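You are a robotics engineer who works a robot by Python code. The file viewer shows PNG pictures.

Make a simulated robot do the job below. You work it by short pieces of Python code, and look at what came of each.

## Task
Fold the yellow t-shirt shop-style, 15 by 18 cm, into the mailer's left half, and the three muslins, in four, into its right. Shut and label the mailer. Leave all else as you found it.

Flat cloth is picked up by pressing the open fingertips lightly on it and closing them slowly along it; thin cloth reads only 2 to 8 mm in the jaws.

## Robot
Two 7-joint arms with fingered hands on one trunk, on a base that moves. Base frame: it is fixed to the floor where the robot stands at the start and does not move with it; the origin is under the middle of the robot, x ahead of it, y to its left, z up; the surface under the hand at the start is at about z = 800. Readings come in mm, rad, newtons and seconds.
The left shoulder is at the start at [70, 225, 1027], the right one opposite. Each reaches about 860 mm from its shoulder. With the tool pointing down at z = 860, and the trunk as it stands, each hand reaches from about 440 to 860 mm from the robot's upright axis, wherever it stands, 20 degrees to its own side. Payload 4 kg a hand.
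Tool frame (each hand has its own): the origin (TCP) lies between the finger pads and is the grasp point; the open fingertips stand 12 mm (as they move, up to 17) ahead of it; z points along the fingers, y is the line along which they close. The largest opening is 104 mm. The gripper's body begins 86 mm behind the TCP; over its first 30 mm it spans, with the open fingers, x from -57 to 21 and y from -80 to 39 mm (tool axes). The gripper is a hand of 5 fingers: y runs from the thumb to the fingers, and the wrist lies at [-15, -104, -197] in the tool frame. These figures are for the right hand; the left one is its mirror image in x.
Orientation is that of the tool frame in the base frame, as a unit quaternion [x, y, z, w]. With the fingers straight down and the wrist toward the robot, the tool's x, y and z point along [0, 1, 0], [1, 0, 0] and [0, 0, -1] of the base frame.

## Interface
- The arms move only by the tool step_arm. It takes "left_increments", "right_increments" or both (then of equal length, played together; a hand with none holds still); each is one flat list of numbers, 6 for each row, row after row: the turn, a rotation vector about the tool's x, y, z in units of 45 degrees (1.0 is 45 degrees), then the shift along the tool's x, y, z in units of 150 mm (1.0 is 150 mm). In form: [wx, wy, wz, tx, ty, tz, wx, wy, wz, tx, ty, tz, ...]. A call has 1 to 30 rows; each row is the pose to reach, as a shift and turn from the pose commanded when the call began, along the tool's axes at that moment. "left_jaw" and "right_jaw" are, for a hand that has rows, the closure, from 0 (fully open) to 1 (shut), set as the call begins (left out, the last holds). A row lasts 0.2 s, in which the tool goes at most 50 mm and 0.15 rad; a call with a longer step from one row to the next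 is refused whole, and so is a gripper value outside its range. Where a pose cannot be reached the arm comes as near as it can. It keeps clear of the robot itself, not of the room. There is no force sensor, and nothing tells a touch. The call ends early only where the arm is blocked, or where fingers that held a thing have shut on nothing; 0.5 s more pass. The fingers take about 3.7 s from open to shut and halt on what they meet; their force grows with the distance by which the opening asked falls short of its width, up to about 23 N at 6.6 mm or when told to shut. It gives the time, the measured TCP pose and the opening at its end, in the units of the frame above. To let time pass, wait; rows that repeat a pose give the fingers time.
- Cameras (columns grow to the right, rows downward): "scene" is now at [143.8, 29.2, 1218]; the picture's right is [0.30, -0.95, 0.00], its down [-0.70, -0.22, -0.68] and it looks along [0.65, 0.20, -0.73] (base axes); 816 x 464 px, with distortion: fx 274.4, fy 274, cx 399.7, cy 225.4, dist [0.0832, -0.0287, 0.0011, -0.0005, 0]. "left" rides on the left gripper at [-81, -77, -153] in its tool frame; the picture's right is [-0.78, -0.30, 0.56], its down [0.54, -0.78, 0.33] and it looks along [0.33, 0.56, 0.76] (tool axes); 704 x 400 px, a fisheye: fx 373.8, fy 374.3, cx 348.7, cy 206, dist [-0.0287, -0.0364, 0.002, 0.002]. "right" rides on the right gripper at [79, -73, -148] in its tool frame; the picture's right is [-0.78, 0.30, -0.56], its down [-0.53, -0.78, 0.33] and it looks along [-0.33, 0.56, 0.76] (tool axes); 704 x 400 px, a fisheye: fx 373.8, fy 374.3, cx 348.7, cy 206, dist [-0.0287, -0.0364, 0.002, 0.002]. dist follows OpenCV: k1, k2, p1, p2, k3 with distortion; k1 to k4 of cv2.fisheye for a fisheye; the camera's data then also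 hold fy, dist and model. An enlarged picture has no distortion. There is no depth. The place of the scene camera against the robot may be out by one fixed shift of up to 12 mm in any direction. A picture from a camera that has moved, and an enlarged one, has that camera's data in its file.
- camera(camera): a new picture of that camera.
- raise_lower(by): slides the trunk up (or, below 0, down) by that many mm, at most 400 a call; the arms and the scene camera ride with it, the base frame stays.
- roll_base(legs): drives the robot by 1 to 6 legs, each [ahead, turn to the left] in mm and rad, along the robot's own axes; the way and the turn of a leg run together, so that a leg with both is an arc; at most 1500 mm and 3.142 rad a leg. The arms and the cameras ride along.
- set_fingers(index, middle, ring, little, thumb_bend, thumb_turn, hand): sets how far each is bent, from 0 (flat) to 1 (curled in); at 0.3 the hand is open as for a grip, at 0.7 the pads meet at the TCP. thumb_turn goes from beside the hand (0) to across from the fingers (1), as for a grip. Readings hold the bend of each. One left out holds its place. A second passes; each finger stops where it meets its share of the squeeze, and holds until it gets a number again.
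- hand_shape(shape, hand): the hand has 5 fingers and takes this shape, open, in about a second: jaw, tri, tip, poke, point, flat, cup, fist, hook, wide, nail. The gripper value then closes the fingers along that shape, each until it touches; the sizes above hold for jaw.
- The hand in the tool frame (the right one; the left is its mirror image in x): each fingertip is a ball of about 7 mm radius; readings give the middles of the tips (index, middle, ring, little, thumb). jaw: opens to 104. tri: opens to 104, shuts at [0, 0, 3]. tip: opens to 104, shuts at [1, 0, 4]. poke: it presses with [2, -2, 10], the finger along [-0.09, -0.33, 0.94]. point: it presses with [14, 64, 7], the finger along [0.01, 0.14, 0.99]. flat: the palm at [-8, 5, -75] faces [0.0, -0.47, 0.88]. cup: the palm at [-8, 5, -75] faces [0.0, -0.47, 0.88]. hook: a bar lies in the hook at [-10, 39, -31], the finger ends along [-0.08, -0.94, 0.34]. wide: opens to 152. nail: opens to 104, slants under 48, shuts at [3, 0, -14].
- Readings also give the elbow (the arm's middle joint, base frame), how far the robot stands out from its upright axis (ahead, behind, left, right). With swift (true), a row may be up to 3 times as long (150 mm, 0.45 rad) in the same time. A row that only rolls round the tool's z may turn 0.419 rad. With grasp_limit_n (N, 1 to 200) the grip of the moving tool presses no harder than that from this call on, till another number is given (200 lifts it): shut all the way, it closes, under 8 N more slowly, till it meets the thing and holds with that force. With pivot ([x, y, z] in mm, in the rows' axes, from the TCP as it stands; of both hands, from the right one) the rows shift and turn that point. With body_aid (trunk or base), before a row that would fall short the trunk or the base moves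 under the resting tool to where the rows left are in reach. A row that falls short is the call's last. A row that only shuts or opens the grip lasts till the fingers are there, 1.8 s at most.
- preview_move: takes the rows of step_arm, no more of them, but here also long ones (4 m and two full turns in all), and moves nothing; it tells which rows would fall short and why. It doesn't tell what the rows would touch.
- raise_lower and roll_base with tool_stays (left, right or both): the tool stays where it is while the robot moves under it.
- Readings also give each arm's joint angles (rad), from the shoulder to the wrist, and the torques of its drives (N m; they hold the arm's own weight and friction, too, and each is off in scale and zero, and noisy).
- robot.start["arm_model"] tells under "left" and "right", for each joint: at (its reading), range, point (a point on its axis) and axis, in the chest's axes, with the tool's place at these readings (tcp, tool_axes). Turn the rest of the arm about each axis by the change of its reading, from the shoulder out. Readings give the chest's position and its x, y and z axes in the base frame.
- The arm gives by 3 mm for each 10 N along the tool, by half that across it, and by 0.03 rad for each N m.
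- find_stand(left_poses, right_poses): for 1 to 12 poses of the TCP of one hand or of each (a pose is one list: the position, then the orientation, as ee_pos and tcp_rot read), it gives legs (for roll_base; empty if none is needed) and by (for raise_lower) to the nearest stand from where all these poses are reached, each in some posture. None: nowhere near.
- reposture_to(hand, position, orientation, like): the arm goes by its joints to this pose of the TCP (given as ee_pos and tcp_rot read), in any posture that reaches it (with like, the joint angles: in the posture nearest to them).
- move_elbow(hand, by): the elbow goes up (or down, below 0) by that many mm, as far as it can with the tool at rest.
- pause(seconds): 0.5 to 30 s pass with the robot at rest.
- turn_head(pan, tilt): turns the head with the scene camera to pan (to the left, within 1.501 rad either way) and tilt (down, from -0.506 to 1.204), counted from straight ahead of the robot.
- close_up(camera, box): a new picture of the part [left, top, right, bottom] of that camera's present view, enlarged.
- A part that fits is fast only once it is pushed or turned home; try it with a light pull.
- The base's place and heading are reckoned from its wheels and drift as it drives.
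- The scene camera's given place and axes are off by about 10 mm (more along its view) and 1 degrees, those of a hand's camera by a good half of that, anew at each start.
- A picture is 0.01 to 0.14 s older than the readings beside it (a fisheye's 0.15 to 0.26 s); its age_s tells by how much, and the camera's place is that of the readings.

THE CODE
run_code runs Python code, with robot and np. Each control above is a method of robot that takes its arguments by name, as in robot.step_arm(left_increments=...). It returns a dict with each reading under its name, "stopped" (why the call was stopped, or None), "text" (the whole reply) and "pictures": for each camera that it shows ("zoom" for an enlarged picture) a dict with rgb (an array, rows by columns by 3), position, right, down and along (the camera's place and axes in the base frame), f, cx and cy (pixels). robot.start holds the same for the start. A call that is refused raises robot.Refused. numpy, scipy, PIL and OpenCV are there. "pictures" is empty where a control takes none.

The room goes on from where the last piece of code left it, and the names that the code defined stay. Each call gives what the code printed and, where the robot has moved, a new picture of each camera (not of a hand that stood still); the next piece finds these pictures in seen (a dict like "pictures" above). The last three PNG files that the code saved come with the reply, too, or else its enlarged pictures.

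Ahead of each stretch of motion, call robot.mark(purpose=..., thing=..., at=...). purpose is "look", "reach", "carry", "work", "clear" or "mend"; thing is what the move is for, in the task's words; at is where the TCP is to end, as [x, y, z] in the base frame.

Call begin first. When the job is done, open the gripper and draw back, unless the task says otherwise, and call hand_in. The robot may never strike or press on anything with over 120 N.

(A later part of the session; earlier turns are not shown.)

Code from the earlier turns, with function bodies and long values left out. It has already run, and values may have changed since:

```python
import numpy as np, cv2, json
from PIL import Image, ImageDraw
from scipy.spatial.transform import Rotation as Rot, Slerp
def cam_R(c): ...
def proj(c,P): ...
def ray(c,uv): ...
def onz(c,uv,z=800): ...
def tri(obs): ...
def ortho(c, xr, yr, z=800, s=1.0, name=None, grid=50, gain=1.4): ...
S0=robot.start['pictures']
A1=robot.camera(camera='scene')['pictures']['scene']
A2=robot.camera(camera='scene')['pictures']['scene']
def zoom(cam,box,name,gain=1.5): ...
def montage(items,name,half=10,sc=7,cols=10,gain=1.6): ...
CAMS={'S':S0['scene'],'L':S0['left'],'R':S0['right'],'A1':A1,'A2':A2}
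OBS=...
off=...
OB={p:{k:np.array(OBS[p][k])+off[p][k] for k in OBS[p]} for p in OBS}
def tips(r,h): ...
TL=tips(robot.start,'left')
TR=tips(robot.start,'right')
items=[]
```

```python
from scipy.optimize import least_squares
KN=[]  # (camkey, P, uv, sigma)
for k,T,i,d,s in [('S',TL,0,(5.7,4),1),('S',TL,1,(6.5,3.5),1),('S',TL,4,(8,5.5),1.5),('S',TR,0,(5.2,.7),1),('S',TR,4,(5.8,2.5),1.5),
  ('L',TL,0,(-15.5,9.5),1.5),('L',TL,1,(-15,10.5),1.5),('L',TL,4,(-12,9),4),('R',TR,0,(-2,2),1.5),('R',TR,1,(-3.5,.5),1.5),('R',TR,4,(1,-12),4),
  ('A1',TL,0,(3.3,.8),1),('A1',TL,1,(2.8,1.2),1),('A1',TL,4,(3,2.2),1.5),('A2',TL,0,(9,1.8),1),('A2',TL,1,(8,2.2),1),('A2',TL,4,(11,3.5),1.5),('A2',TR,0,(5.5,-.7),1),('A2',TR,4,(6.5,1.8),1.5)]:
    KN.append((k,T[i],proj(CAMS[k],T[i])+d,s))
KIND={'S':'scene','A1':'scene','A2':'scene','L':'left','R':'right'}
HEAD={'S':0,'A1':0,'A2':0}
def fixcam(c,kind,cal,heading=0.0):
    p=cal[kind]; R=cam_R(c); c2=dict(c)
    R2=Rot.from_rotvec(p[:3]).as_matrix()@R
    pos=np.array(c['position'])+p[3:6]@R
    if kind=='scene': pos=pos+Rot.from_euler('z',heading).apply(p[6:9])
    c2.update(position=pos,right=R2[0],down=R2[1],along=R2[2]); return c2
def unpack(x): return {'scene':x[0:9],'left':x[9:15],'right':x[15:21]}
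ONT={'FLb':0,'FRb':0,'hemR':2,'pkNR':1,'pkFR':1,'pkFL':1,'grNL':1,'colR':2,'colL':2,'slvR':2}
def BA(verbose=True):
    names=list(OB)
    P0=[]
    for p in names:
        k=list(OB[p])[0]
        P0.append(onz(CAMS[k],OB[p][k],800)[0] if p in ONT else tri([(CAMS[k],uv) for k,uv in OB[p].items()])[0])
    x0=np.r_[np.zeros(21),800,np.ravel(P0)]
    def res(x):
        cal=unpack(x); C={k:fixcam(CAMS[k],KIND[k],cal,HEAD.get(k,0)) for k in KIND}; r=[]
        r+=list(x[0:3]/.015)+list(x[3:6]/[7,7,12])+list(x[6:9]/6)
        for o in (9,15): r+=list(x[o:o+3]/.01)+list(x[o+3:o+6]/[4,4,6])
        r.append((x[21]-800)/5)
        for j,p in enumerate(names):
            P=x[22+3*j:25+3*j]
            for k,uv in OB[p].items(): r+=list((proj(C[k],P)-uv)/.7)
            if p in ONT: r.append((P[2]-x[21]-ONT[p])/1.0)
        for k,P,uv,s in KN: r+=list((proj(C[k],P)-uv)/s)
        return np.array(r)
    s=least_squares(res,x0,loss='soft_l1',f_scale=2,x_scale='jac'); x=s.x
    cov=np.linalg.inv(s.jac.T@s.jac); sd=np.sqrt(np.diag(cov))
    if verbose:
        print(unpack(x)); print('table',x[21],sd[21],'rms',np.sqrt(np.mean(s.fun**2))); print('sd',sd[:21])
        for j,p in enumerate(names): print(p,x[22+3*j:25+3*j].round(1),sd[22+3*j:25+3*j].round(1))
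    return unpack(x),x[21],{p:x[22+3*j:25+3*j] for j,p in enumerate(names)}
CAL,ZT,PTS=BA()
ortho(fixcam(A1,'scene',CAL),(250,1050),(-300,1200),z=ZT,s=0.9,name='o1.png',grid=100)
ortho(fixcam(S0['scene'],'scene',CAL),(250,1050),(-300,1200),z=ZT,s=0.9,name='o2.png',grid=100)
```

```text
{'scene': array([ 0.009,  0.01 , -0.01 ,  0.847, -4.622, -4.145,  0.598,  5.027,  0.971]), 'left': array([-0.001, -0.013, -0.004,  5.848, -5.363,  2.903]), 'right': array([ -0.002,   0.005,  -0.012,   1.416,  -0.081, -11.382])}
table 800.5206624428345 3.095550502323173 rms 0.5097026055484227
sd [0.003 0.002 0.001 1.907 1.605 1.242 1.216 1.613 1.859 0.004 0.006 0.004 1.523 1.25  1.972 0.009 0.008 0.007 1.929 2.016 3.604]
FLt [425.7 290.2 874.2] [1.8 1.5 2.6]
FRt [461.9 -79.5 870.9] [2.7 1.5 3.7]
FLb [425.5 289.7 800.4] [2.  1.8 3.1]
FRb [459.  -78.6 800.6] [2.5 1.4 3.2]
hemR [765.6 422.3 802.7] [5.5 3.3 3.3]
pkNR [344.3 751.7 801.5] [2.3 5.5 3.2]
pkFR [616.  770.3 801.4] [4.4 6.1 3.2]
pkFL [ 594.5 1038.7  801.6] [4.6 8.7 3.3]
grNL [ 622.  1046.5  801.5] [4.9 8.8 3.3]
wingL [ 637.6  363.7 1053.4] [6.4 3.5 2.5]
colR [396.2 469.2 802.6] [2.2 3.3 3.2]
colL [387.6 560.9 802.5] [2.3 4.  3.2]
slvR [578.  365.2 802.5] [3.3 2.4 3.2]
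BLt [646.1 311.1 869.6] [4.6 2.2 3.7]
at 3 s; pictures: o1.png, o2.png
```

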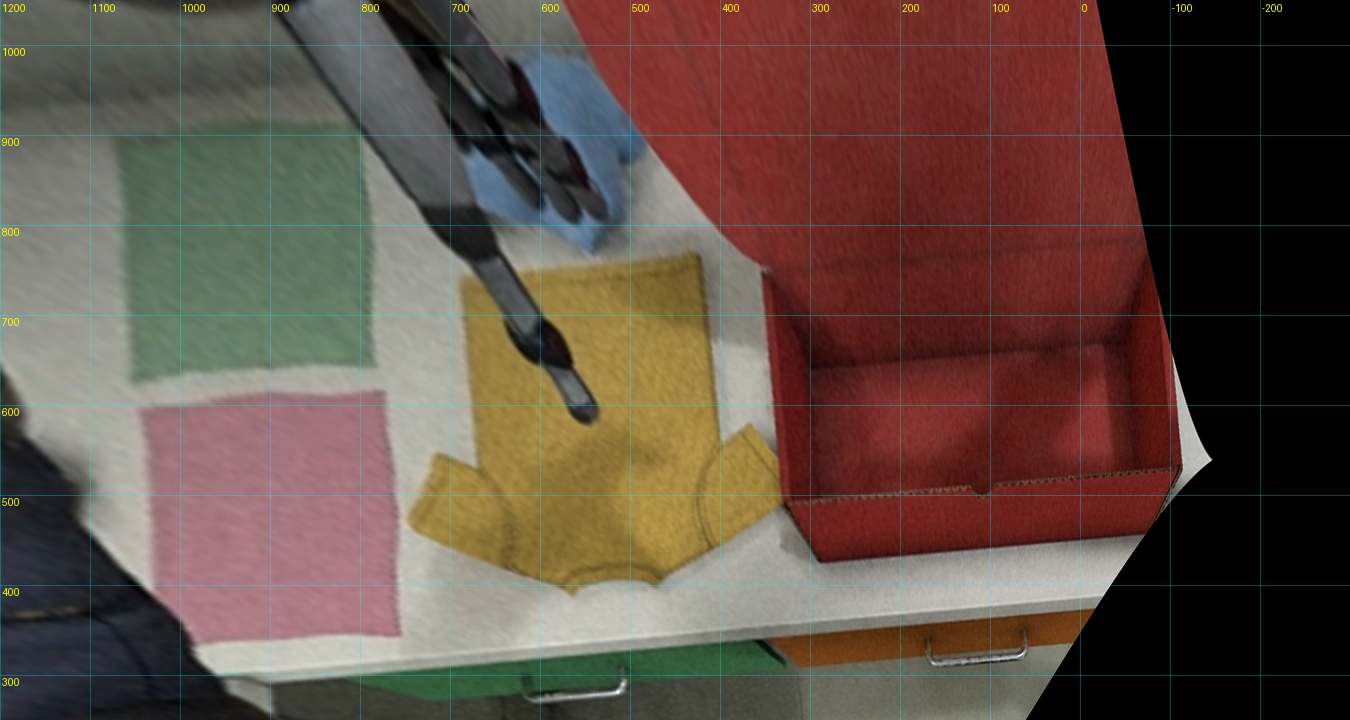

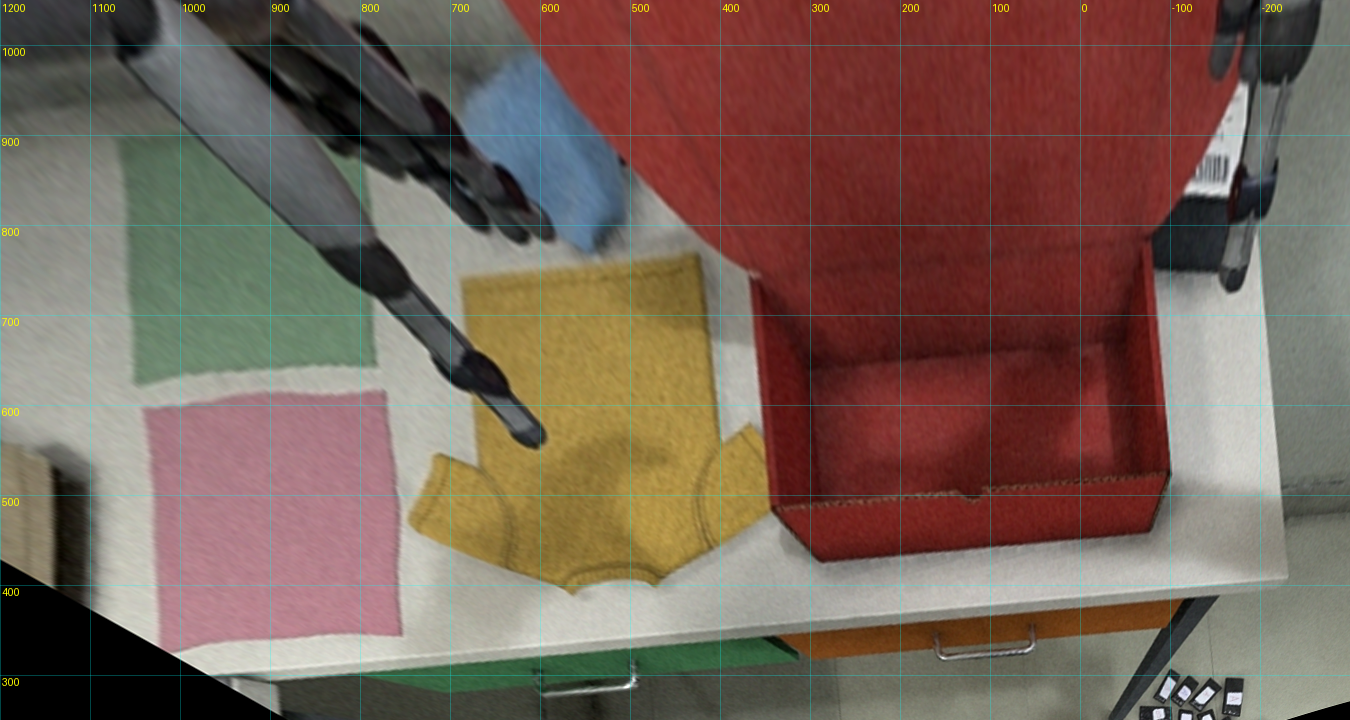

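```python
AM=robot.start['arm_model']
def rotm(a,t):
    a=np.asarray(a)/np.linalg.norm(a); K=np.array([[0,-a[2],a[1]],[a[2],0,-a[0]],[-a[1],a[0],0]]); return np.eye(3)+np.sin(t)*K+(1-np.cos(t))*K@K
def fk(h,q):
    m=AM[h]; R=np.eye(3); t=np.zeros(3); pts=[]; axs=[]
    for i in range(7):
        p=np.array(m['point'][i]); a=np.array(m['axis'][i]); pts.append(R@p+t); axs.append(R@a)
        Ri=rotm(a,q[i]-m['at'][i]); t=t+R@(p-Ri@p); R=R@Ri
    return R@np.array(m['tcp'])+t, R@np.array(m['tool_axes']).T, np.array(pts), np.array(axs)
def ik(h,P,R,q0,it=60,mid=0.0):
    q=np.array(q0,float); lim=np.array(AM[h]['range']); 
    for k in range(it):
        p,Rc,pts,axs=fk(h,q)
        e=np.r_[(P-p)/300,Rot.from_matrix(R@Rc.T).as_rotvec()]
        if np.linalg.norm(e)<1e-3 and (mid==0 or k>25): break
        J=np.r_[np.cross(axs,p-pts).T/300,axs.T]
        Ji=J.T@np.linalg.inv(J@J.T+1e-3*np.eye(6))
        dq=Ji@e
        u=(q-lim.mean(1))/((lim[:,1]-lim[:,0])/2)
        dq+=(np.eye(7)-Ji@J)@(-0.3*u**7-mid*u)
        dq*=min(1,0.3/max(1e-9,np.abs(dq).max()))
        q=np.clip(q+dq,lim[:,0]+.02,lim[:,1]-.02)
    p,Rc,pts,axs=fk(h,q)
    return q,np.linalg.norm(P-p),np.linalg.norm(Rot.from_matrix(R@Rc.T).as_rotvec()),pts
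RD=np.array([[0,1,0],[1,0,0],[0,0,-1]],float).T
def Rz(d): return Rot.from_euler('z',d,degrees=True).as_matrix()
def down(yaw,pitch=0,roll=0):
    # yaw: direction thumb->fingers; pitch>0: fingertips lean ahead (wrist back); roll about the heading
    return Rz(yaw)@Rot.from_euler('y',-pitch,degrees=True).as_matrix()@Rot.from_euler('x',roll,degrees=True).as_matrix()@RD
def test(h,P,R,stand,q0=None):
    x,y,hd,cz=stand; Rc=Rz(hd); 
    q,ep,er,pts=ik(h,Rc.T@(np.array(P,float)-[x,y,cz]),Rc.T@R,q0 if q0 is not None else AM[h]['at'],mid=0.02)
    lim=np.array(AM[h]['range']); mar=np.minimum(q-lim[:,0],lim[:,1]-q)
    W=pts@Rc.T+[x,y,cz]
    return q,ep,er,mar.min(),W
C2=fixcam(A2,'scene',CAL)
# wall foot, shelf
print('wall foot',onz(C2,[[255,227]],ZT), onz(fixcam(A1,'scene',CAL),[[440,98],[402,81]],ZT))
TH=np.radians(5.4); U=np.array([np.cos(TH),np.sin(TH),0]); V=np.array([-np.sin(TH),np.cos(TH),0])
def onu(c,uv,u):
    v=ray(c,uv); p=np.array(c['position']); t=(u-p@U)/(v@U); return p+v*t[:,None]
for u in (1030,): print('bracket',onu(C2,[[397,60],[397,104]],u))
for u in (780,800,830): print('shelf edge',onu(C2,[[375,41]],u))
print('lid',onu(C2,[[322,159],[318,193],[326,279],[492,162]],675),)
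CS=fixcam(S0['scene'],'scene',CAL)
print('base front',onz(CS,[[400,430]],250),onz(CS,[[400,430]],150))
print('side table', onz(fixcam(A1,'scene',CAL),[[308,147],[200,181],[0,246]],ZT),'leg foot',onz(fixcam(A1,'scene',CAL),[[337,287],[52,353],[48,457]],0),onz(CS,[[190,360],[482,405],[95,337]],0))
```

```text
wall foot [[969.784 755.355 800.521]] [[ 924.345 1051.733  800.521]
 [ 916.067 1338.827  800.521]]
bracket [[1014.686  210.582 1328.061]
 [1014.494  212.607 1222.782]]
shelf edge [[ 764.757  198.036 1339.98 ]]
shelf edge [[ 784.321  203.593 1342.418]]
shelf edge [[ 813.667  211.929 1346.073]]
lid [[ 651.392  281.578 1145.679]
 [ 649.635  300.169 1076.857]
 [ 648.45   312.699  860.358]
 [ 681.034  -32.004 1143.88 ]]
base front [[249.921  79.776 250.   ]] [[260.661  84.513 150.   ]]
side table [[ 300.282  951.161  800.521]
 [  -5.232  920.473  800.521]
 [-374.489  884.451  800.521]] leg foot [[ 264.72   978.173    0.   ]
 [-872.98  1350.042    0.   ]
 [-825.548  891.94     0.   ]] [[ 254.665  982.253    0.   ]
 [ 436.791 -175.641    0.   ]
 [ 219.67  1442.808    0.   ]]
at 3 s; pictures: none, as the robot has not moved
```

```python
sa=np.radians(6.0); SA=np.array([np.cos(sa),np.sin(sa),0]); SB=np.array([-np.sin(sa),np.cos(sa),0]); SO=np.array([392,519,0.])
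def sh(a,b,z=815): return SO+a*SA+b*SB+[0,0,z]
poses=[('L hem l','left',sh(335,125),down(6)),('L hem l end','left',sh(335,25),down(6)),
('R slv l','right',sh(120,185),down(70)),('R slv l end','right',sh(120,-45),down(70)),
('L hem r','left',sh(335,-125),down(-20)),('R slv r','right',sh(120,-185),down(20)),('R slv r90','right',sh(120,-185),down(80)),('R slv r end','right',sh(120,45),down(60)),
('L col','left',sh(40,55),down(-40)),('R col','right',sh(40,-55),down(50)),('L col end','left',sh(340,55),down(-30)),('R col end','right',sh(340,-55),down(40))]
for st in [(50,520,6,1150),(50,520,6,1250),(20,500,6,1200),(60,450,15,1220)]:
    print(st)
    for n,h,P,R in poses:
        q,ep,er,m,W=test(h,P,R,st); print('  ',n,round(ep),round(er,2),round(m,2),q.round(2),'elbow',W[3].round())
```

```text
(50, 520, 6, 1150)
   L hem l 0 0.0 0.76 [ 1.07  0.35 -1.17  1.3   0.56 -1.21  0.92] elbow [ 364.  877. 1004.]
   L hem l end 0 0.0 0.51 [ 1.12  0.11 -1.24  1.11  0.52 -1.23  1.01] elbow [ 393.  798. 1013.]
   R slv l 0 0.0 0.5 [ 1.53  0.1  -1.96  1.62 -2.07  0.63 -2.43] elbow [ 472.  325. 1130.]
   R slv l end 0 0.0 0.17 [ 1.67  0.73 -2.16  1.98 -1.93  0.43 -2.84] elbow [ 420.  123. 1165.]
   L hem r 0 0.0 0.1 [ 1.23 -0.3  -1.3   0.54  0.81 -0.88  0.47] elbow [ 400.  666. 1051.]
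   R slv r 0 0.0 0.31 [ 1.08  1.16 -1.51  2.2  -2.53  0.99 -2.09] elbow [ 306.   25. 1080.]
   R slv r90 35 0.89 0.02 [ 0.79  1.04 -0.98  1.83 -1.54  1.04 -2.98] elbow [ 307.   42. 1031.]
   R slv r end 0 0.0 0.57 [ 1.43  0.54 -1.86  1.95 -2.27  0.76 -2.37] elbow [ 447.  182. 1105.]
   L col 0 0.0 0.25 [ 0.84  0.65 -1.34  2.26  0.56 -1.24  0.72] elbow [283. 956. 970.]
   R col 0 0.0 0.17 [ 1.11  0.93 -1.63  2.34 -2.54  0.99 -2.3 ] elbow [ 359.   72. 1054.]
   L col end 0 0.0 0.65 [ 1.11  0.25 -1.15  1.09  0.96 -0.96  0.14] elbow [ 381.  844. 1012.]
   R col end 0 0.0 0.13 [ 1.46  0.44 -1.83  1.19 -1.72  0.61 -2.87] elbow [ 458.  212. 1110.]
(50, 520, 6, 1250)
   L hem l 0 0.0 0.68 [ 0.93  0.27 -1.17  1.09  0.44 -1.    0.91] elbow [ 350.  849. 1062.]
   L hem l end 0 0.0 0.42 [ 0.98  0.02 -1.24  0.87  0.39 -1.    1.01] elbow [ 374.  767. 1073.]
   R slv l 0 0.0 0.45 [ 1.32  0.05 -2.03  1.43 -2.24  0.52 -2.42] elbow [ 459.  340. 1161.]
   R slv l end 0 0.0 0.32 [ 1.48  0.62 -2.24  1.79 -2.26  0.27 -2.61] elbow [ 435.  153. 1212.]
   L hem r 99 0.12 0.02 [ 1.11 -0.38 -1.46  0.05  1.03 -0.56  0.27] elbow [ 379.  639. 1120.]
   R slv r 0 0.0 0.09 [ 0.74  1.05 -1.39  2.   -2.77  0.86 -2.07] elbow [ 296.   42. 1118.]
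   R slv r90 41 1.07 0.02 [ 0.7   0.95 -1.09  1.63 -1.55  0.88 -2.98] elbow [ 310.   62. 1098.]
   R slv r end 0 0.0 0.38 [ 1.2   0.49 -1.87  1.76 -2.48  0.65 -2.38] elbow [ 433.  195. 1135.]
   L col 0 0.0 0.46 [ 0.62  0.63 -1.36  2.06  0.36 -1.03  0.64] elbow [ 242.  945. 1026.]
   R col 0 0.0 0.1 [ 0.77  0.87 -1.53  2.13 -2.76  0.86 -2.38] elbow [ 326.   82. 1086.]
   L col end 0 0.0 0.56 [ 1.    0.16 -1.18  0.85  0.96 -0.75  0.01] elbow [ 371.  813. 1078.]
   R col end 0 0.01 0.02 [ 1.29  0.34 -1.88  0.96 -1.68  0.45 -2.98] elbow [ 454.  244. 1155.]
(20, 500, 6, 1200)
   L hem l 0 0.0 0.68 [ 1.02  0.28 -1.14  1.05  0.54 -1.03  0.81] elbow [ 336.  833. 1040.]
   L hem l end 0 0.0 0.43 [ 1.08  0.03 -1.21  0.84  0.49 -1.03  0.9 ] elbow [ 360.  753. 1051.]
   R slv l 0 0.0 0.4 [ 1.45 -0.01 -2.03  1.37 -1.97  0.51 -2.57] elbow [ 436.  337. 1153.]
   R slv l end 0 0.0 0.18 [ 1.71  0.5  -2.39  1.77 -1.99  0.18 -2.66] elbow [ 422.  170. 1226.]
   L hem r 38 0.04 0.12 [ 1.2  -0.28 -1.47  0.38  0.98 -0.71  0.4 ] elbow [ 367.  653. 1088.]
   R slv r 0 0.0 0.25 [ 1.02  1.02 -1.54  2.02 -2.61  0.92 -2.06] elbow [ 304.   32. 1101.]
   R slv r90 38 0.98 0.02 [ 0.83  0.91 -1.09  1.63 -1.55  0.98 -2.98] elbow [ 304.   53. 1060.]
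   R slv r end 0 0.0 0.58 [ 1.39  0.42 -1.93  1.73 -2.28  0.63 -2.4 ] elbow [ 426.  197. 1137.]
   L col 0 0.0 0.41 [ 0.75  0.68 -1.31  2.1   0.55 -1.07  0.59] elbow [ 232.  941. 1006.]
   R col 0 0.0 0.26 [ 1.05  0.82 -1.66  2.14 -2.6   0.89 -2.31] elbow [ 343.   78. 1080.]
   L col end 0 0.0 0.55 [ 1.09  0.14 -1.12  0.77  1.04 -0.83 -0.11] elbow [ 357.  791. 1055.]
   R col end 5 0.14 0.02 [ 1.31  0.27 -1.73  0.85 -1.63  0.59 -2.98] elbow [ 430.  246. 1115.]
(60, 450, 15, 1220)
   L hem l 0 0.0 0.62 [ 1.    0.21 -1.18  1.03  0.56 -0.96  0.72] elbow [ 325.  808. 1050.]
   L hem l end 0 0.0 0.39 [ 1.04 -0.01 -1.25  0.89  0.49 -0.99  0.86] elbow [ 352.  739. 1057.]
   R slv l 0 0.0 0.47 [ 1.34  0.07 -1.95  1.45 -2.28  0.65 -2.3 ] elbow [ 496.  330. 1139.]
   R slv l end 0 0.0 0.47 [ 1.31  0.77 -1.94  1.94 -2.37  0.56 -2.53] elbow [ 474.  105. 1148.]
   L hem r 95 0.12 0.02 [ 1.15 -0.38 -1.26  0.16  0.92 -0.64  0.11] elbow [ 371.  621. 1102.]
   R slv r 1 0.01 0.02 [ 0.67  1.09 -1.31  2.19 -2.84  1.08 -1.89] elbow [ 365.    6. 1089.]
   R slv r90 26 0.66 0.02 [ 1.17  1.14 -1.75  1.91 -1.61  0.52 -2.98] elbow [ 397.    5. 1156.]
   R slv r end 0 0.0 0.32 [ 1.19  0.51 -1.79  1.85 -2.54  0.83 -2.22] elbow [ 488.  183. 1106.]
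   L col 0 0.0 0.42 [ 0.71  0.69 -1.33  2.09  0.59 -0.99  0.43] elbow [ 190.  919. 1020.]
   R col 1 0.01 0.02 [ 0.75  0.83 -1.5   2.25 -2.84  1.08 -2.18] elbow [ 403.   71. 1048.]
   L col end 0 0.0 0.48 [ 1.06  0.08 -1.16  0.76  1.1  -0.8  -0.22] elbow [ 350.  767. 1065.]
   R col end 0 0.0 0.48 [ 1.37  0.48 -1.92  1.21 -1.99  0.51 -2.52] elbow [ 505.  196. 1154.]
at 3 s; pictures: none, as the robot has not moved
```

```python
robot.mark(purpose='reach', thing='yellow t-shirt', at=[425.6,333.0,1160])
r=robot.raise_lower(by=150)
r=robot.turn_head(pan=1.5, tilt=0.7)
print(r['text'])
A3=robot.camera(camera='scene')['pictures']['scene']
def save(c,name,s=2,gain=1.4):
    I=Image.fromarray(np.clip(c['rgb']*float(gain),0,255).astype(np.uint8)); I.resize((int(I.width*s),int(I.height*s)),Image.BICUBIC).save(name)
save(A3,'a1.png')
```

```text
time_s: 7.2
left_ee_pos: [425.6, 333.5, 1159.9]
left_tcp_rot: [0.706, 0.708, 0.0, 0.0]
left_width: 103.6
left_shape: jaw
left_bend: [0.3, 0.3, 0.3, 0.3, 0.3, 0.97]
left_fingertips: [[-5.9, 58.4, 3.6], [10.9, 59.1, 3.6], [28.4, 59.2, -0.4], [43.3, 57.0, -18.9], [-0.5, -59.6, 2.1]]
left_joint angles: [1.466, 1.353, -0.764, 2.175, 1.485, -1.71, 0.756]
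left_joint torques: [7.77, 1.81, 6.49, -1.29, -0.43, 0.57, 0.05]
left_elbow: [156.0, 544.0, 1181.0]
right_ee_pos: [504.6, -67.1, 1167.6]
right_tcp_rot: [0.707, 0.707, 0.0, 0.0]
right_width: 103.6
right_shape: jaw
right_bend: [0.3, 0.3, 0.3, 0.3, 0.3, 0.97]
right_fingertips: [[6.0, 57.9, 3.3], [-11.9, 59.3, 4.2], [-28.4, 59.3, -0.1], [-43.3, 56.6, -19.3], [0.1, -59.4, 1.8]]
right_joint angles: [1.899, 0.531, -1.34, 1.895, -1.812, 1.717, -1.826]
right_joint torques: [16.59, -0.39, 6.58, -2.15, -0.54, -0.13, 0.1]
right_elbow: [348.0, -375.0, 1275.0]
trunk travel left (down, up): [-672.0, 268.0]
robot x, y, heading: [1.1, -4.4, -0.003]
stands out: [580.0, 270.0, 620.0, 440.0]
chest position: [0.2, 0.2, 1175.6]
chest axes: [[1.0, 0.0, -0.0001], [0.0, 1.0, -0.0001], [0.0001, 0.0001, 1.0]]
head pan, tilt: [1.499, 0.698]
at 7 s; pictures: scene, right, left, a1.png
```

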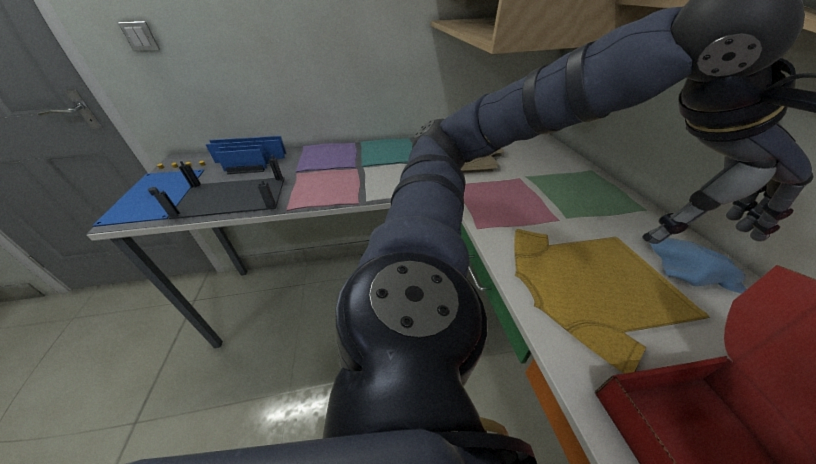

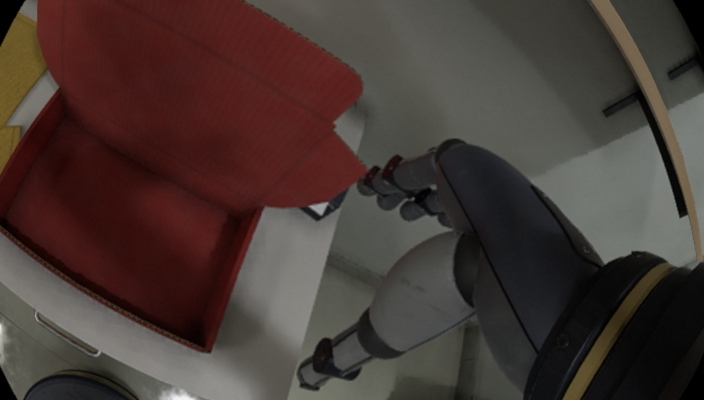

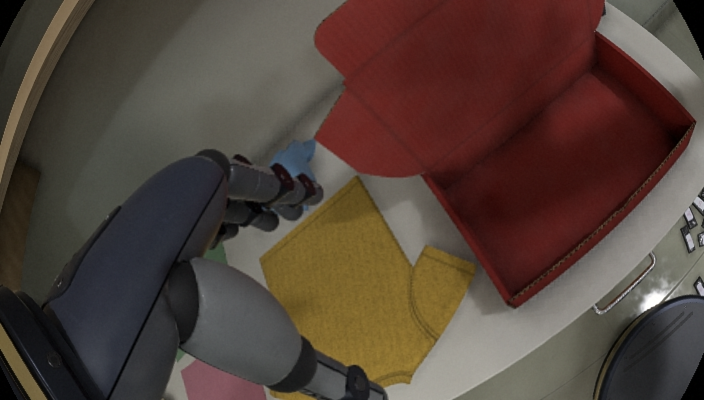

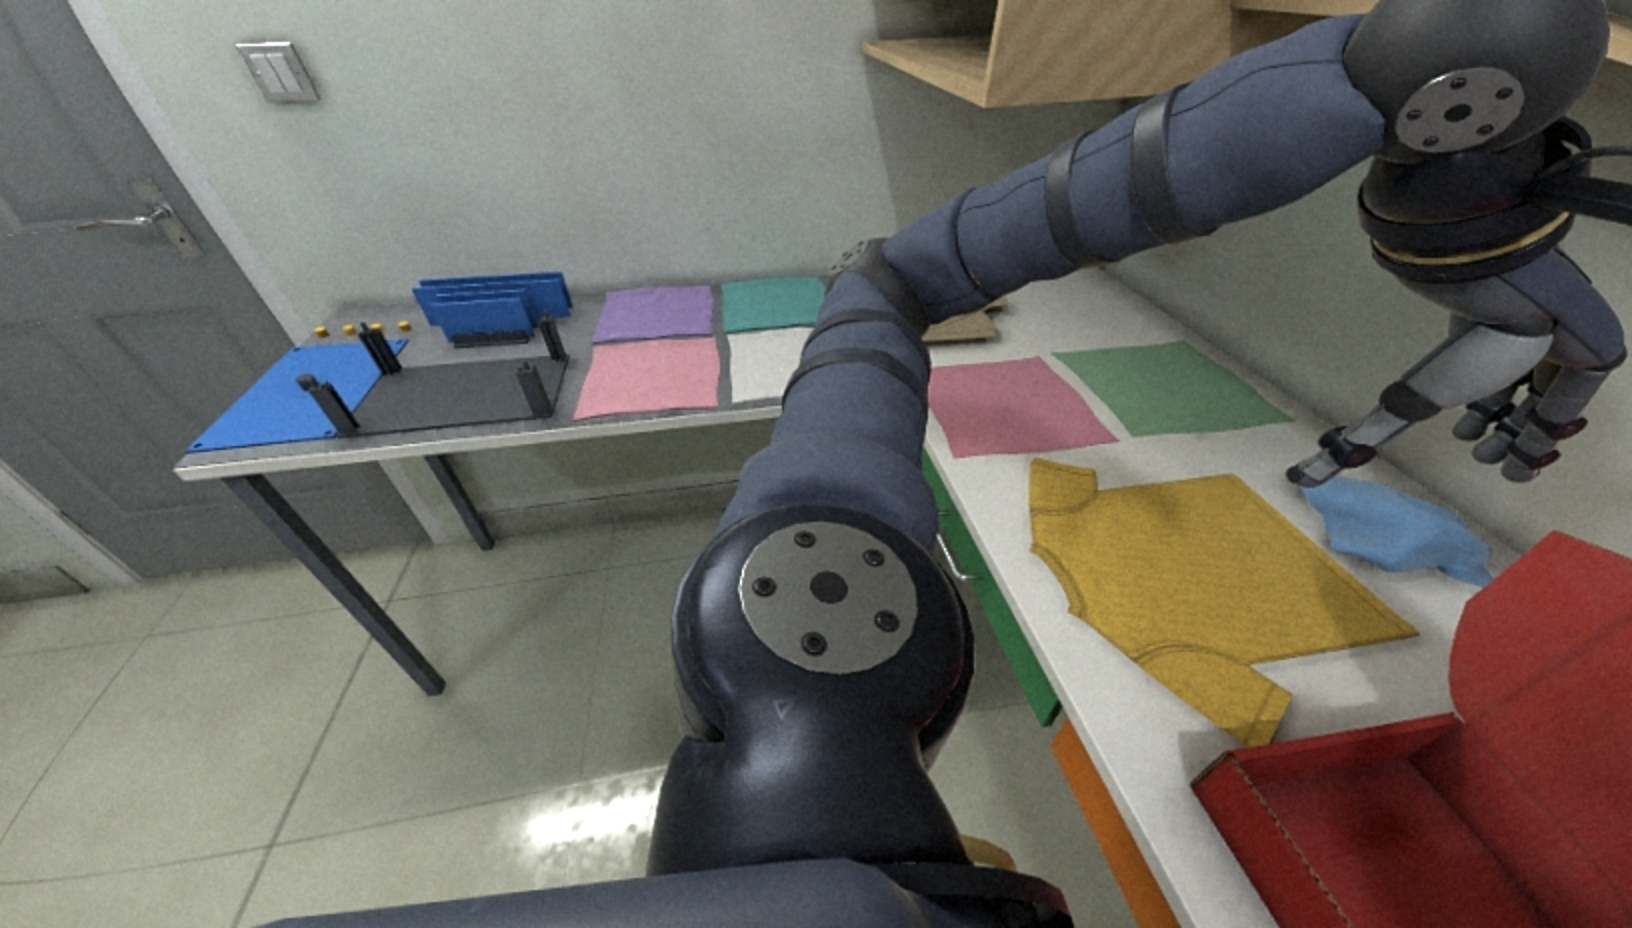

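```python
z1=zoom('scene',[275,130,415,215],'z1.png',1.4)
z2=zoom('scene',[630,220,770,305],'z2.png',1.6)
z3=zoom('scene',[500,220,720,380],'z3.png',1.5)
```

```text
at 7 s; pictures: z1.png, z2.png, z3.png
```

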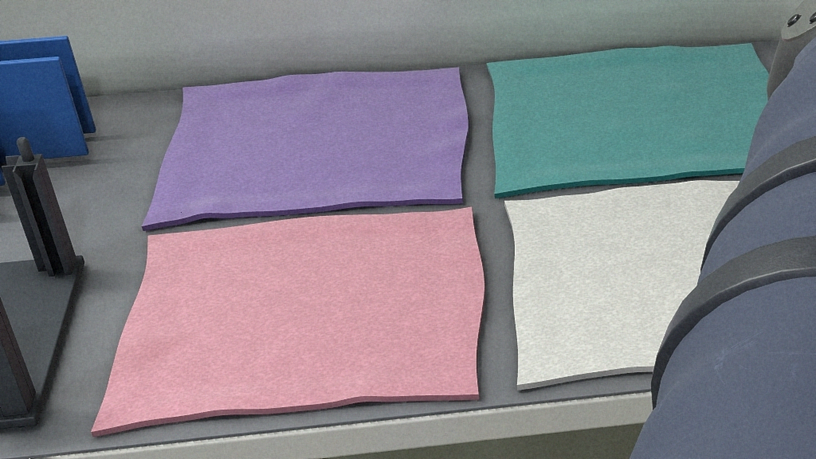

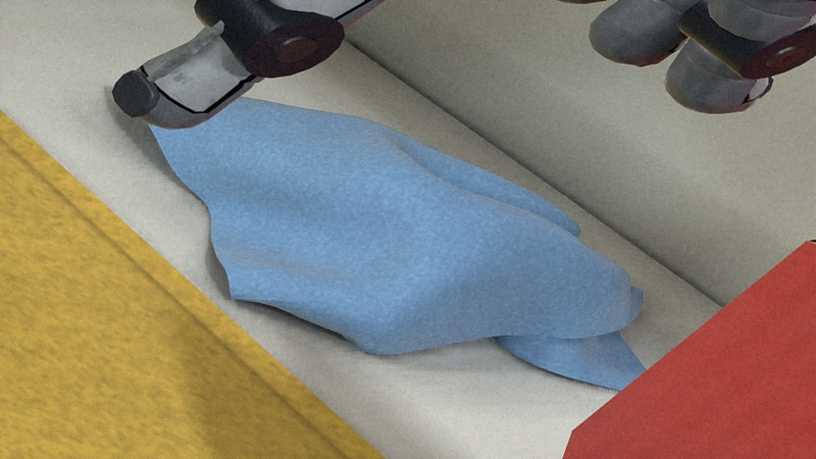

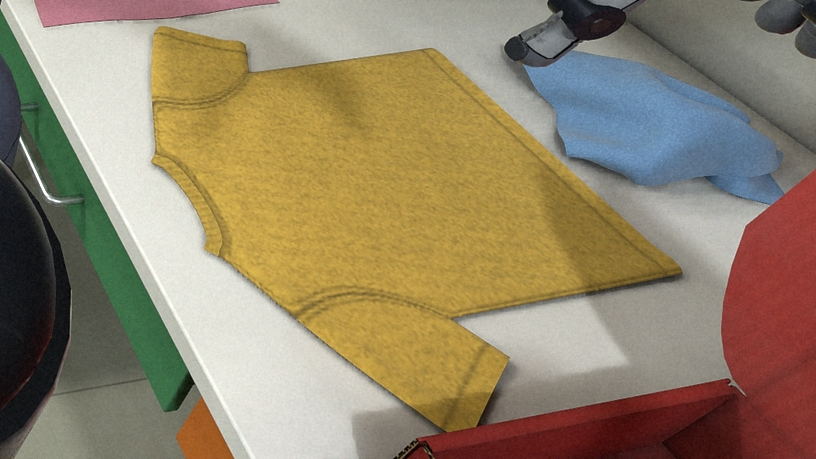

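```python
L3=seen['left']; R3=seen['right']
robot.mark(purpose='reach', thing='yellow t-shirt', at=[300,1000,1160])
r=robot.roll_base(legs=[[0,1.625],[385,0],[175,-1.17]])
print(r['text'])
r=robot.turn_head(pan=-0.2, tilt=0.95)
B1=robot.camera(camera='scene')['pictures']['scene']
save(B1,'a1.png')
```

```text
time_s: 20.4
left_ee_pos: [-119.4, 993.0, 1160.0]
left_tcp_rot: [0.236, 0.972, 0.0, 0.001]
left_width: 103.6
left_shape: jaw
left_bend: [0.3, 0.3, 0.3, 0.3, 0.3, 0.97]
left_fingertips: [[-5.9, 58.4, 3.6], [10.9, 59.1, 3.6], [28.4, 59.2, -0.4], [43.3, 57.0, -18.9], [-0.5, -59.6, 2.1]]
left_joint angles: [1.464, 1.351, -0.763, 2.175, 1.485, -1.712, 0.756]
left_joint torques: [7.54, 1.79, 6.59, -1.32, -0.4, 0.57, 0.04]
left_elbow: [-430.0, 851.1, 1181.0]
right_ee_pos: [272.2, 878.9, 1167.2]
right_tcp_rot: [0.236, 0.972, 0.0, 0.002]
right_width: 103.6
right_shape: jaw
right_bend: [0.3, 0.3, 0.3, 0.3, 0.3, 0.97]
right_fingertips: [[6.0, 57.9, 3.3], [-11.9, 59.3, 4.2], [-28.4, 59.3, -0.1], [-43.3, 56.6, -19.3], [0.1, -59.4, 1.8]]
right_joint angles: [1.899, 0.529, -1.342, 1.897, -1.813, 1.719, -1.824]
right_joint torques: [16.72, 0.1, 6.22, -2.79, -0.66, 0.08, 0.14]
right_elbow: [474.0, 599.0, 1275.0]
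trunk travel left (down, up): [-671.0, 269.0]
robot x, y, heading: [-18.9, 459.9, 1.093]
stands out: [580.0, 270.0, 620.0, 440.0]
chest position: [-19.1, 462.1, 1175.6]
chest axes: [[0.4593, 0.8883, 0.0], [-0.8883, 0.4593, -0.0004], [-0.0004, 0.0002, 1.0]]
head pan, tilt: [1.499, 0.698]
stopped in leg 3: the robot was blocked (the scanner: something stands in an arm's way); the commanded pose is now the measured one
at 23 s; pictures: scene, right, left, a1.png
```

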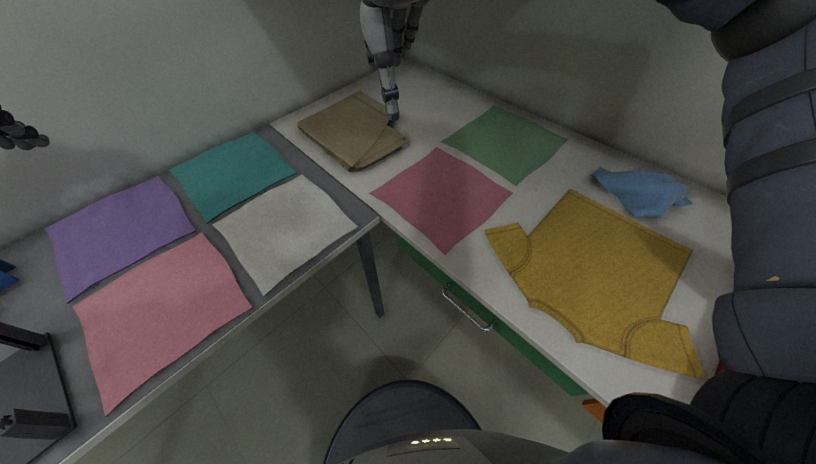

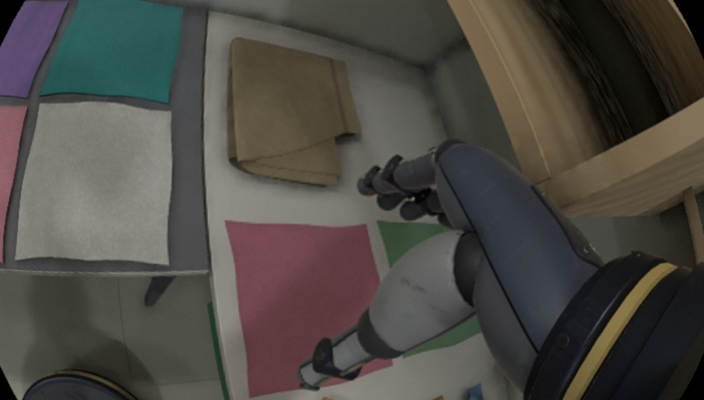

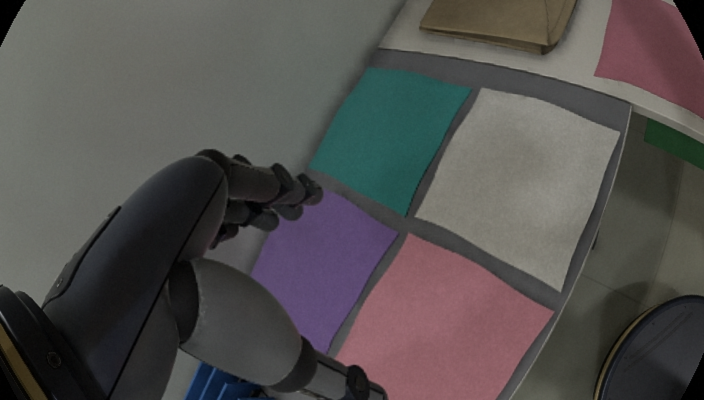

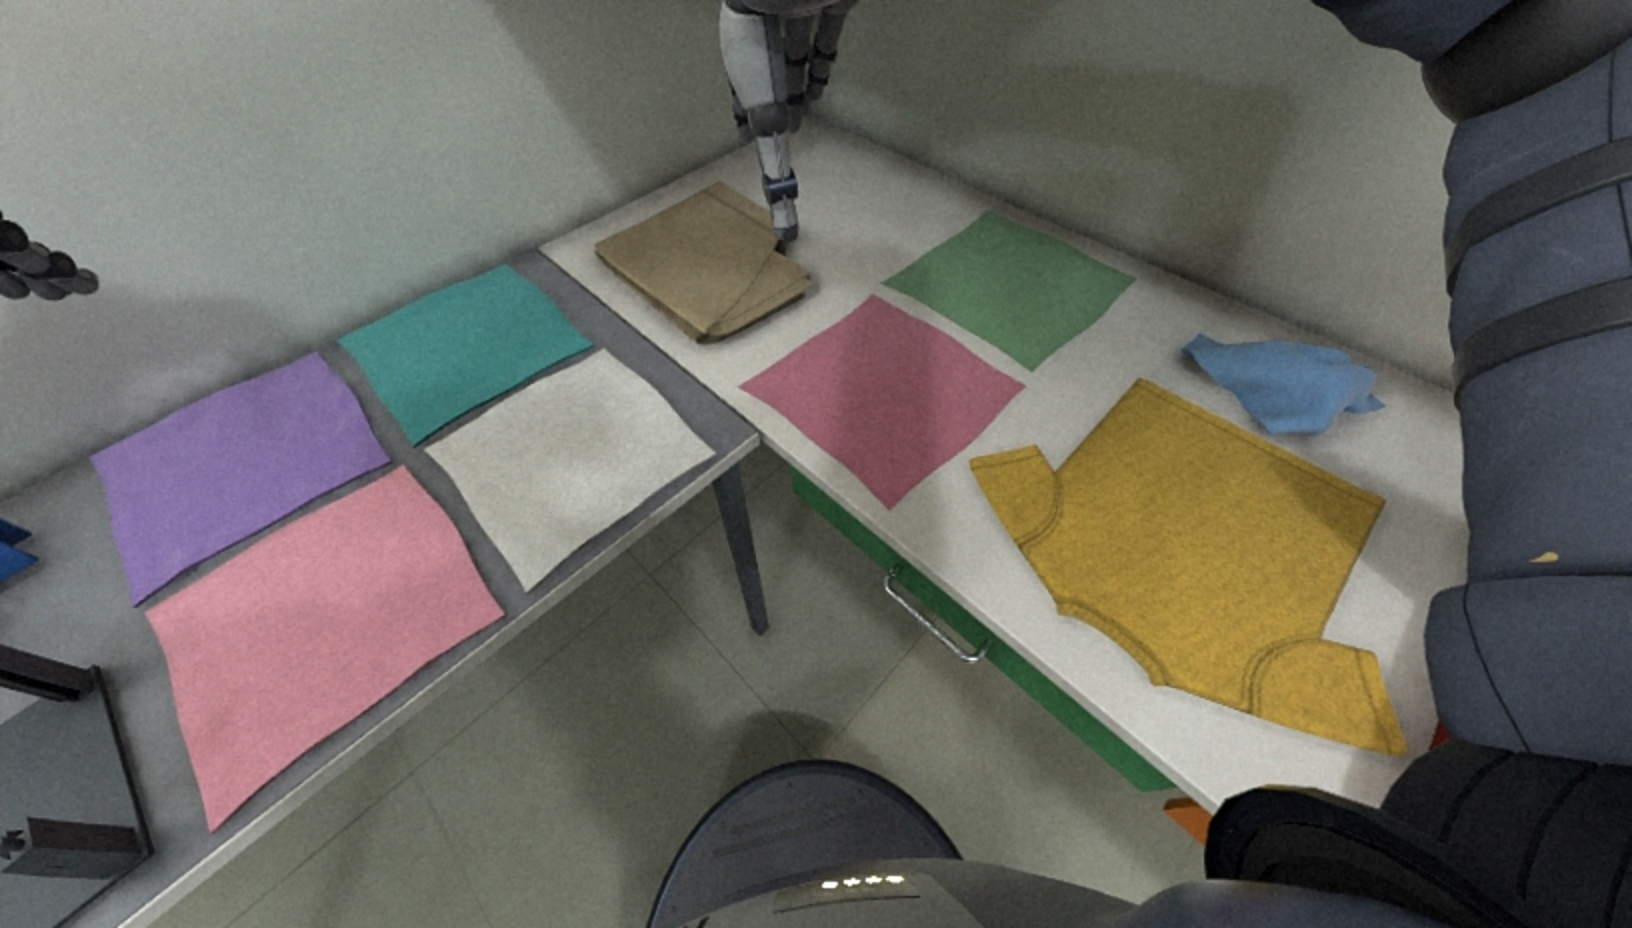

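```python
R4=seen['right']; L4=seen['left']
save(R4,'a1.png',2,1.6)
C3=fixcam(A3,'scene',CAL); CR4=fixcam(R4,'right',CAL)
print(tri([(C3,(493,52)),(CR4,(537,185))]))
print(tri([(C3,(493,52)),(CR4,(555,213))]))
for zz in (1250,1300,1330): print(zz,onz(C3,[[493,52],[431,24],[615,45]],zz).round(), onz(CR4,[[537,185],[555,213],[450,5],[700,105],[700,180]],zz).round())
print(C3['position'],CR4['position'])
hd=r['robot x, y, heading'][2]
ortho(fixcam(B1,'scene',CAL,hd),(250,1050),(100,1500),z=ZT,s=0.9,name='o1.png',grid=100)
```

```text
(array([ 345.143,  908.363, 1249.76 ]), [4.289830441772963, 4.289830441773196])
(array([ 339.256,  889.03 , 1255.415]), [1.6264164487931494, 1.6264164487931343])
1250 [[ 355.  931. 1250.]
 [ 299. 1600. 1250.]
 [ 671.  934. 1250.]] [[ 334.  905. 1250.]
 [ 349.  891. 1250.]
 [ 308. 1022. 1250.]
 [-254.  708. 1250.]
 [-762.  698. 1250.]]
1300 [[ 247.  630. 1300.]
 [ 211. 1055. 1300.]
 [ 447.  633. 1300.]] [[ 217.  865. 1300.]
 [ 222.  860. 1300.]
 [ 209.  903. 1300.]
 [  28.  802. 1300.]
 [-135.  798. 1300.]]
1330 [[ 182.  450. 1330.]
 [ 159.  727. 1330.]
 [ 312.  452. 1330.]] [[ 147.  841. 1330.]
 [ 146.  842. 1330.]
 [ 149.  831. 1330.]
 [ 198.  858. 1330.]
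 [ 241.  859. 1330.]]
[  59.229  110.367 1386.576] [ 161.743  845.862 1323.658]
at 23 s; pictures: a1.png, o1.png
```

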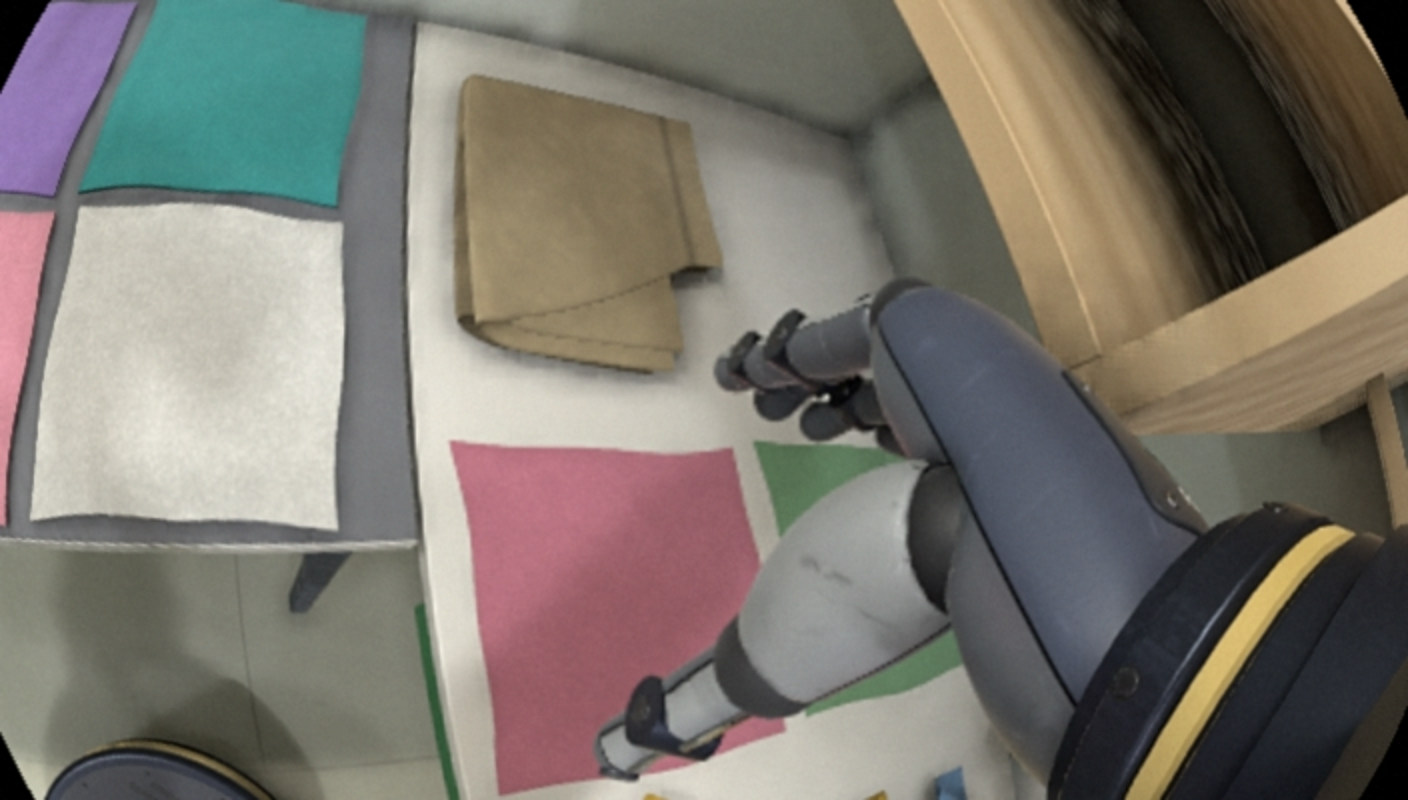

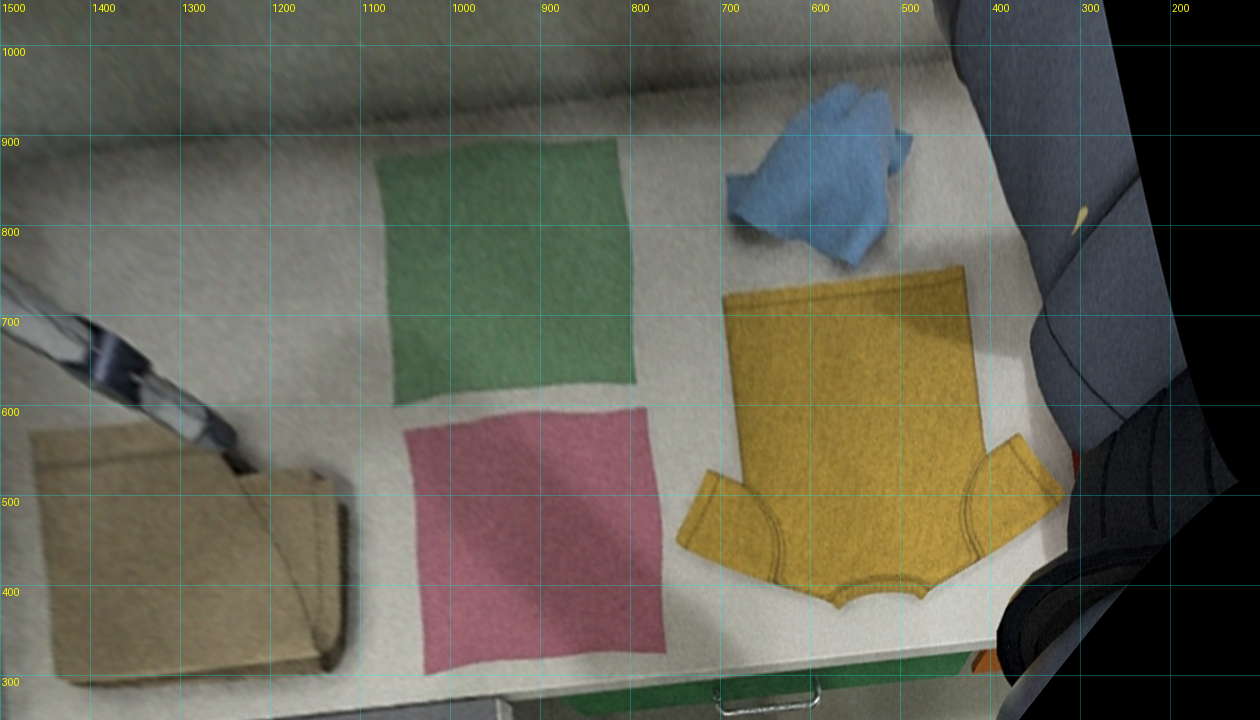

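```python
from scipy.interpolate import CubicSpline, PchipInterpolator
LAST=r; CMD={}
def meas(r,h): return np.array(r[h+'_ee_pos'],float), Rot.from_quat(r[h+'_tcp_rot']).as_matrix()
def sync(r,hs=('left','right')):
    global LAST
    LAST=r
    for h in hs: CMD[h]=meas(r,h)
sync(r)
def brief(r,tips_=False):
    s=f"t={r['time_s']} stopped={r['stopped']} base={r['robot x, y, heading']} chest z={r['chest position'][2]}"
    for h in ('left','right'):
        P,R=meas(r,h); d=P-CMD[h][0]
        s+=f"\n {h}: {P.round(1)} err {d.round(1)} rot err {np.degrees(np.linalg.norm(Rot.from_matrix(R@CMD[h][1].T).as_rotvec())):.1f} w={r[h+'_width']} q={np.round(r[h+'_joint angles'],2)} elbow={r[h+'_elbow']}"
        if tips_: s+=f"\n    tips {r[h+'_fingertips']} bend {r[h+'_bend']}"
    print(s)
    ex=[l for l in r['text'].split('\n') if not any(l.startswith(k) for k in ('time_s','left_','right_','trunk travel','robot x','stands out','chest','head pan'))]
    if ex: print('  >>',' | '.join(ex))
def curve(start,wps,m=400,linear=False):
    Ps=np.array([start[0]]+[np.array(w[0],float) for w in wps]); Rs=Rot.from_matrix([start[1]]+[w[1] for w in wps])
    seg=np.maximum(np.linalg.norm(np.diff(Ps,axis=0),axis=1),(Rs[1:]*Rs[:-1].inv()).magnitude()*300)+1e-3
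    s=np.r_[0,np.cumsum(seg)]; L=s[-1]; s/=L
    f=(lambda t: np.stack([np.interp(t,s,Ps[:,i]) for i in range(3)],-1)) if linear else PchipInterpolator(s,Ps)
    sl=Slerp(s,Rs)
    return (lambda t:(f(t),sl(np.clip(t,0,1)).as_matrix())),L
def ease(n,ramp=2.5):
    k=np.arange(n)+.5; v=np.minimum(1,np.minimum(k,n-k)/ramp); return np.cumsum(v)/v.sum()
def torows(h,poses):
    P0,R0=CMD[h]; out=[]
    for P,R in poses: out+=list(Rot.from_matrix(R0.T@R).as_rotvec()/(np.pi/4))+list(R0.T@(np.array(P)-P0)/150)
    return [float(round(v,5)) for v in out]
def plan(left=None,right=None,speed=35,n=None,linear=False):
    cs={h:curve(CMD[h],w,linear=linear) for h,w in (('left',left),('right',right)) if w}
    if n is None: n=int(np.ceil(max(L for f,L in cs.values())/speed+2))
    while True:
        t=ease(n); out={h:[f(x) for x in t] for h,(f,L) in cs.items()}; ok=True
        for h,ps in out.items():
            q=[CMD[h]]+ps
            for a,b in zip(q[:-1],q[1:]):
                if np.linalg.norm(a[0]-b[0])>48 or np.linalg.norm(Rot.from_matrix(a[1].T@b[1]).as_rotvec())>.143: ok=False
        if ok: return out
        n+=1
def play(out,lj=None,rj=None,show=True,tips_=False,**kw):
    global LAST
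    n=len(next(iter(out.values()))); 
    for i in range(0,n,30):
        a={h+'_increments':torows(h,ps[i:i+30]) for h,ps in out.items()}
        if i==0:
            if lj is not None: a['left_jaw']=float(lj)
            if rj is not None: a['right_jaw']=float(rj)
        r=robot.step_arm(**a,**kw); LAST=r
        for h,ps in out.items(): CMD[h]=(np.array(ps[i:i+30][-1][0],float),ps[i:i+30][-1][1])
        if r['stopped']:
            brief(r,True); sync(r,list(out)); return r
    if show: brief(r,tips_)
    return r
def prev(out):
    a={h+'_increments':torows(h,ps[:30]) for h,ps in out.items()}
    r=robot.preview_move(**a); return r['text']
def go(left=None,right=None,speed=35,n=None,lj=None,rj=None,linear=False,**kw):
    return play(plan(left,right,speed,n,linear),lj,rj,**kw)
def rel(a,b,z):
    x,y,hd=LAST['robot x, y, heading']; return np.array([x,y,0])+Rz(np.degrees(hd))@np.array([a,b,0])+[0,0,z]
def HD(): return np.degrees(LAST['robot x, y, heading'][2])
pl=plan(left=[(rel(420,290,975),down(HD()-15))], right=[(rel(470,-110,1080),down(HD())),(rel(480,-230,975),down(HD()))])
print(prev(pl))
```

```text
every row is in reach
left fingertips at the last pose, as now bent (base frame): [[-40.0, 1005.0, 972.0], [-52.0, 1017.0, 971.0], [-63.0, 1029.0, 975.0], [-77.0, 1037.0, 994.0], [-123.0, 923.0, 973.0]]
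right fingertips at the last pose, as now bent (base frame): [[428.0, 834.0, 972.0], [443.0, 828.0, 971.0], [458.0, 820.0, 975.0], [471.0, 811.0, 994.0], [379.0, 728.0, 973.0]]
at 23 s; pictures: scene
```

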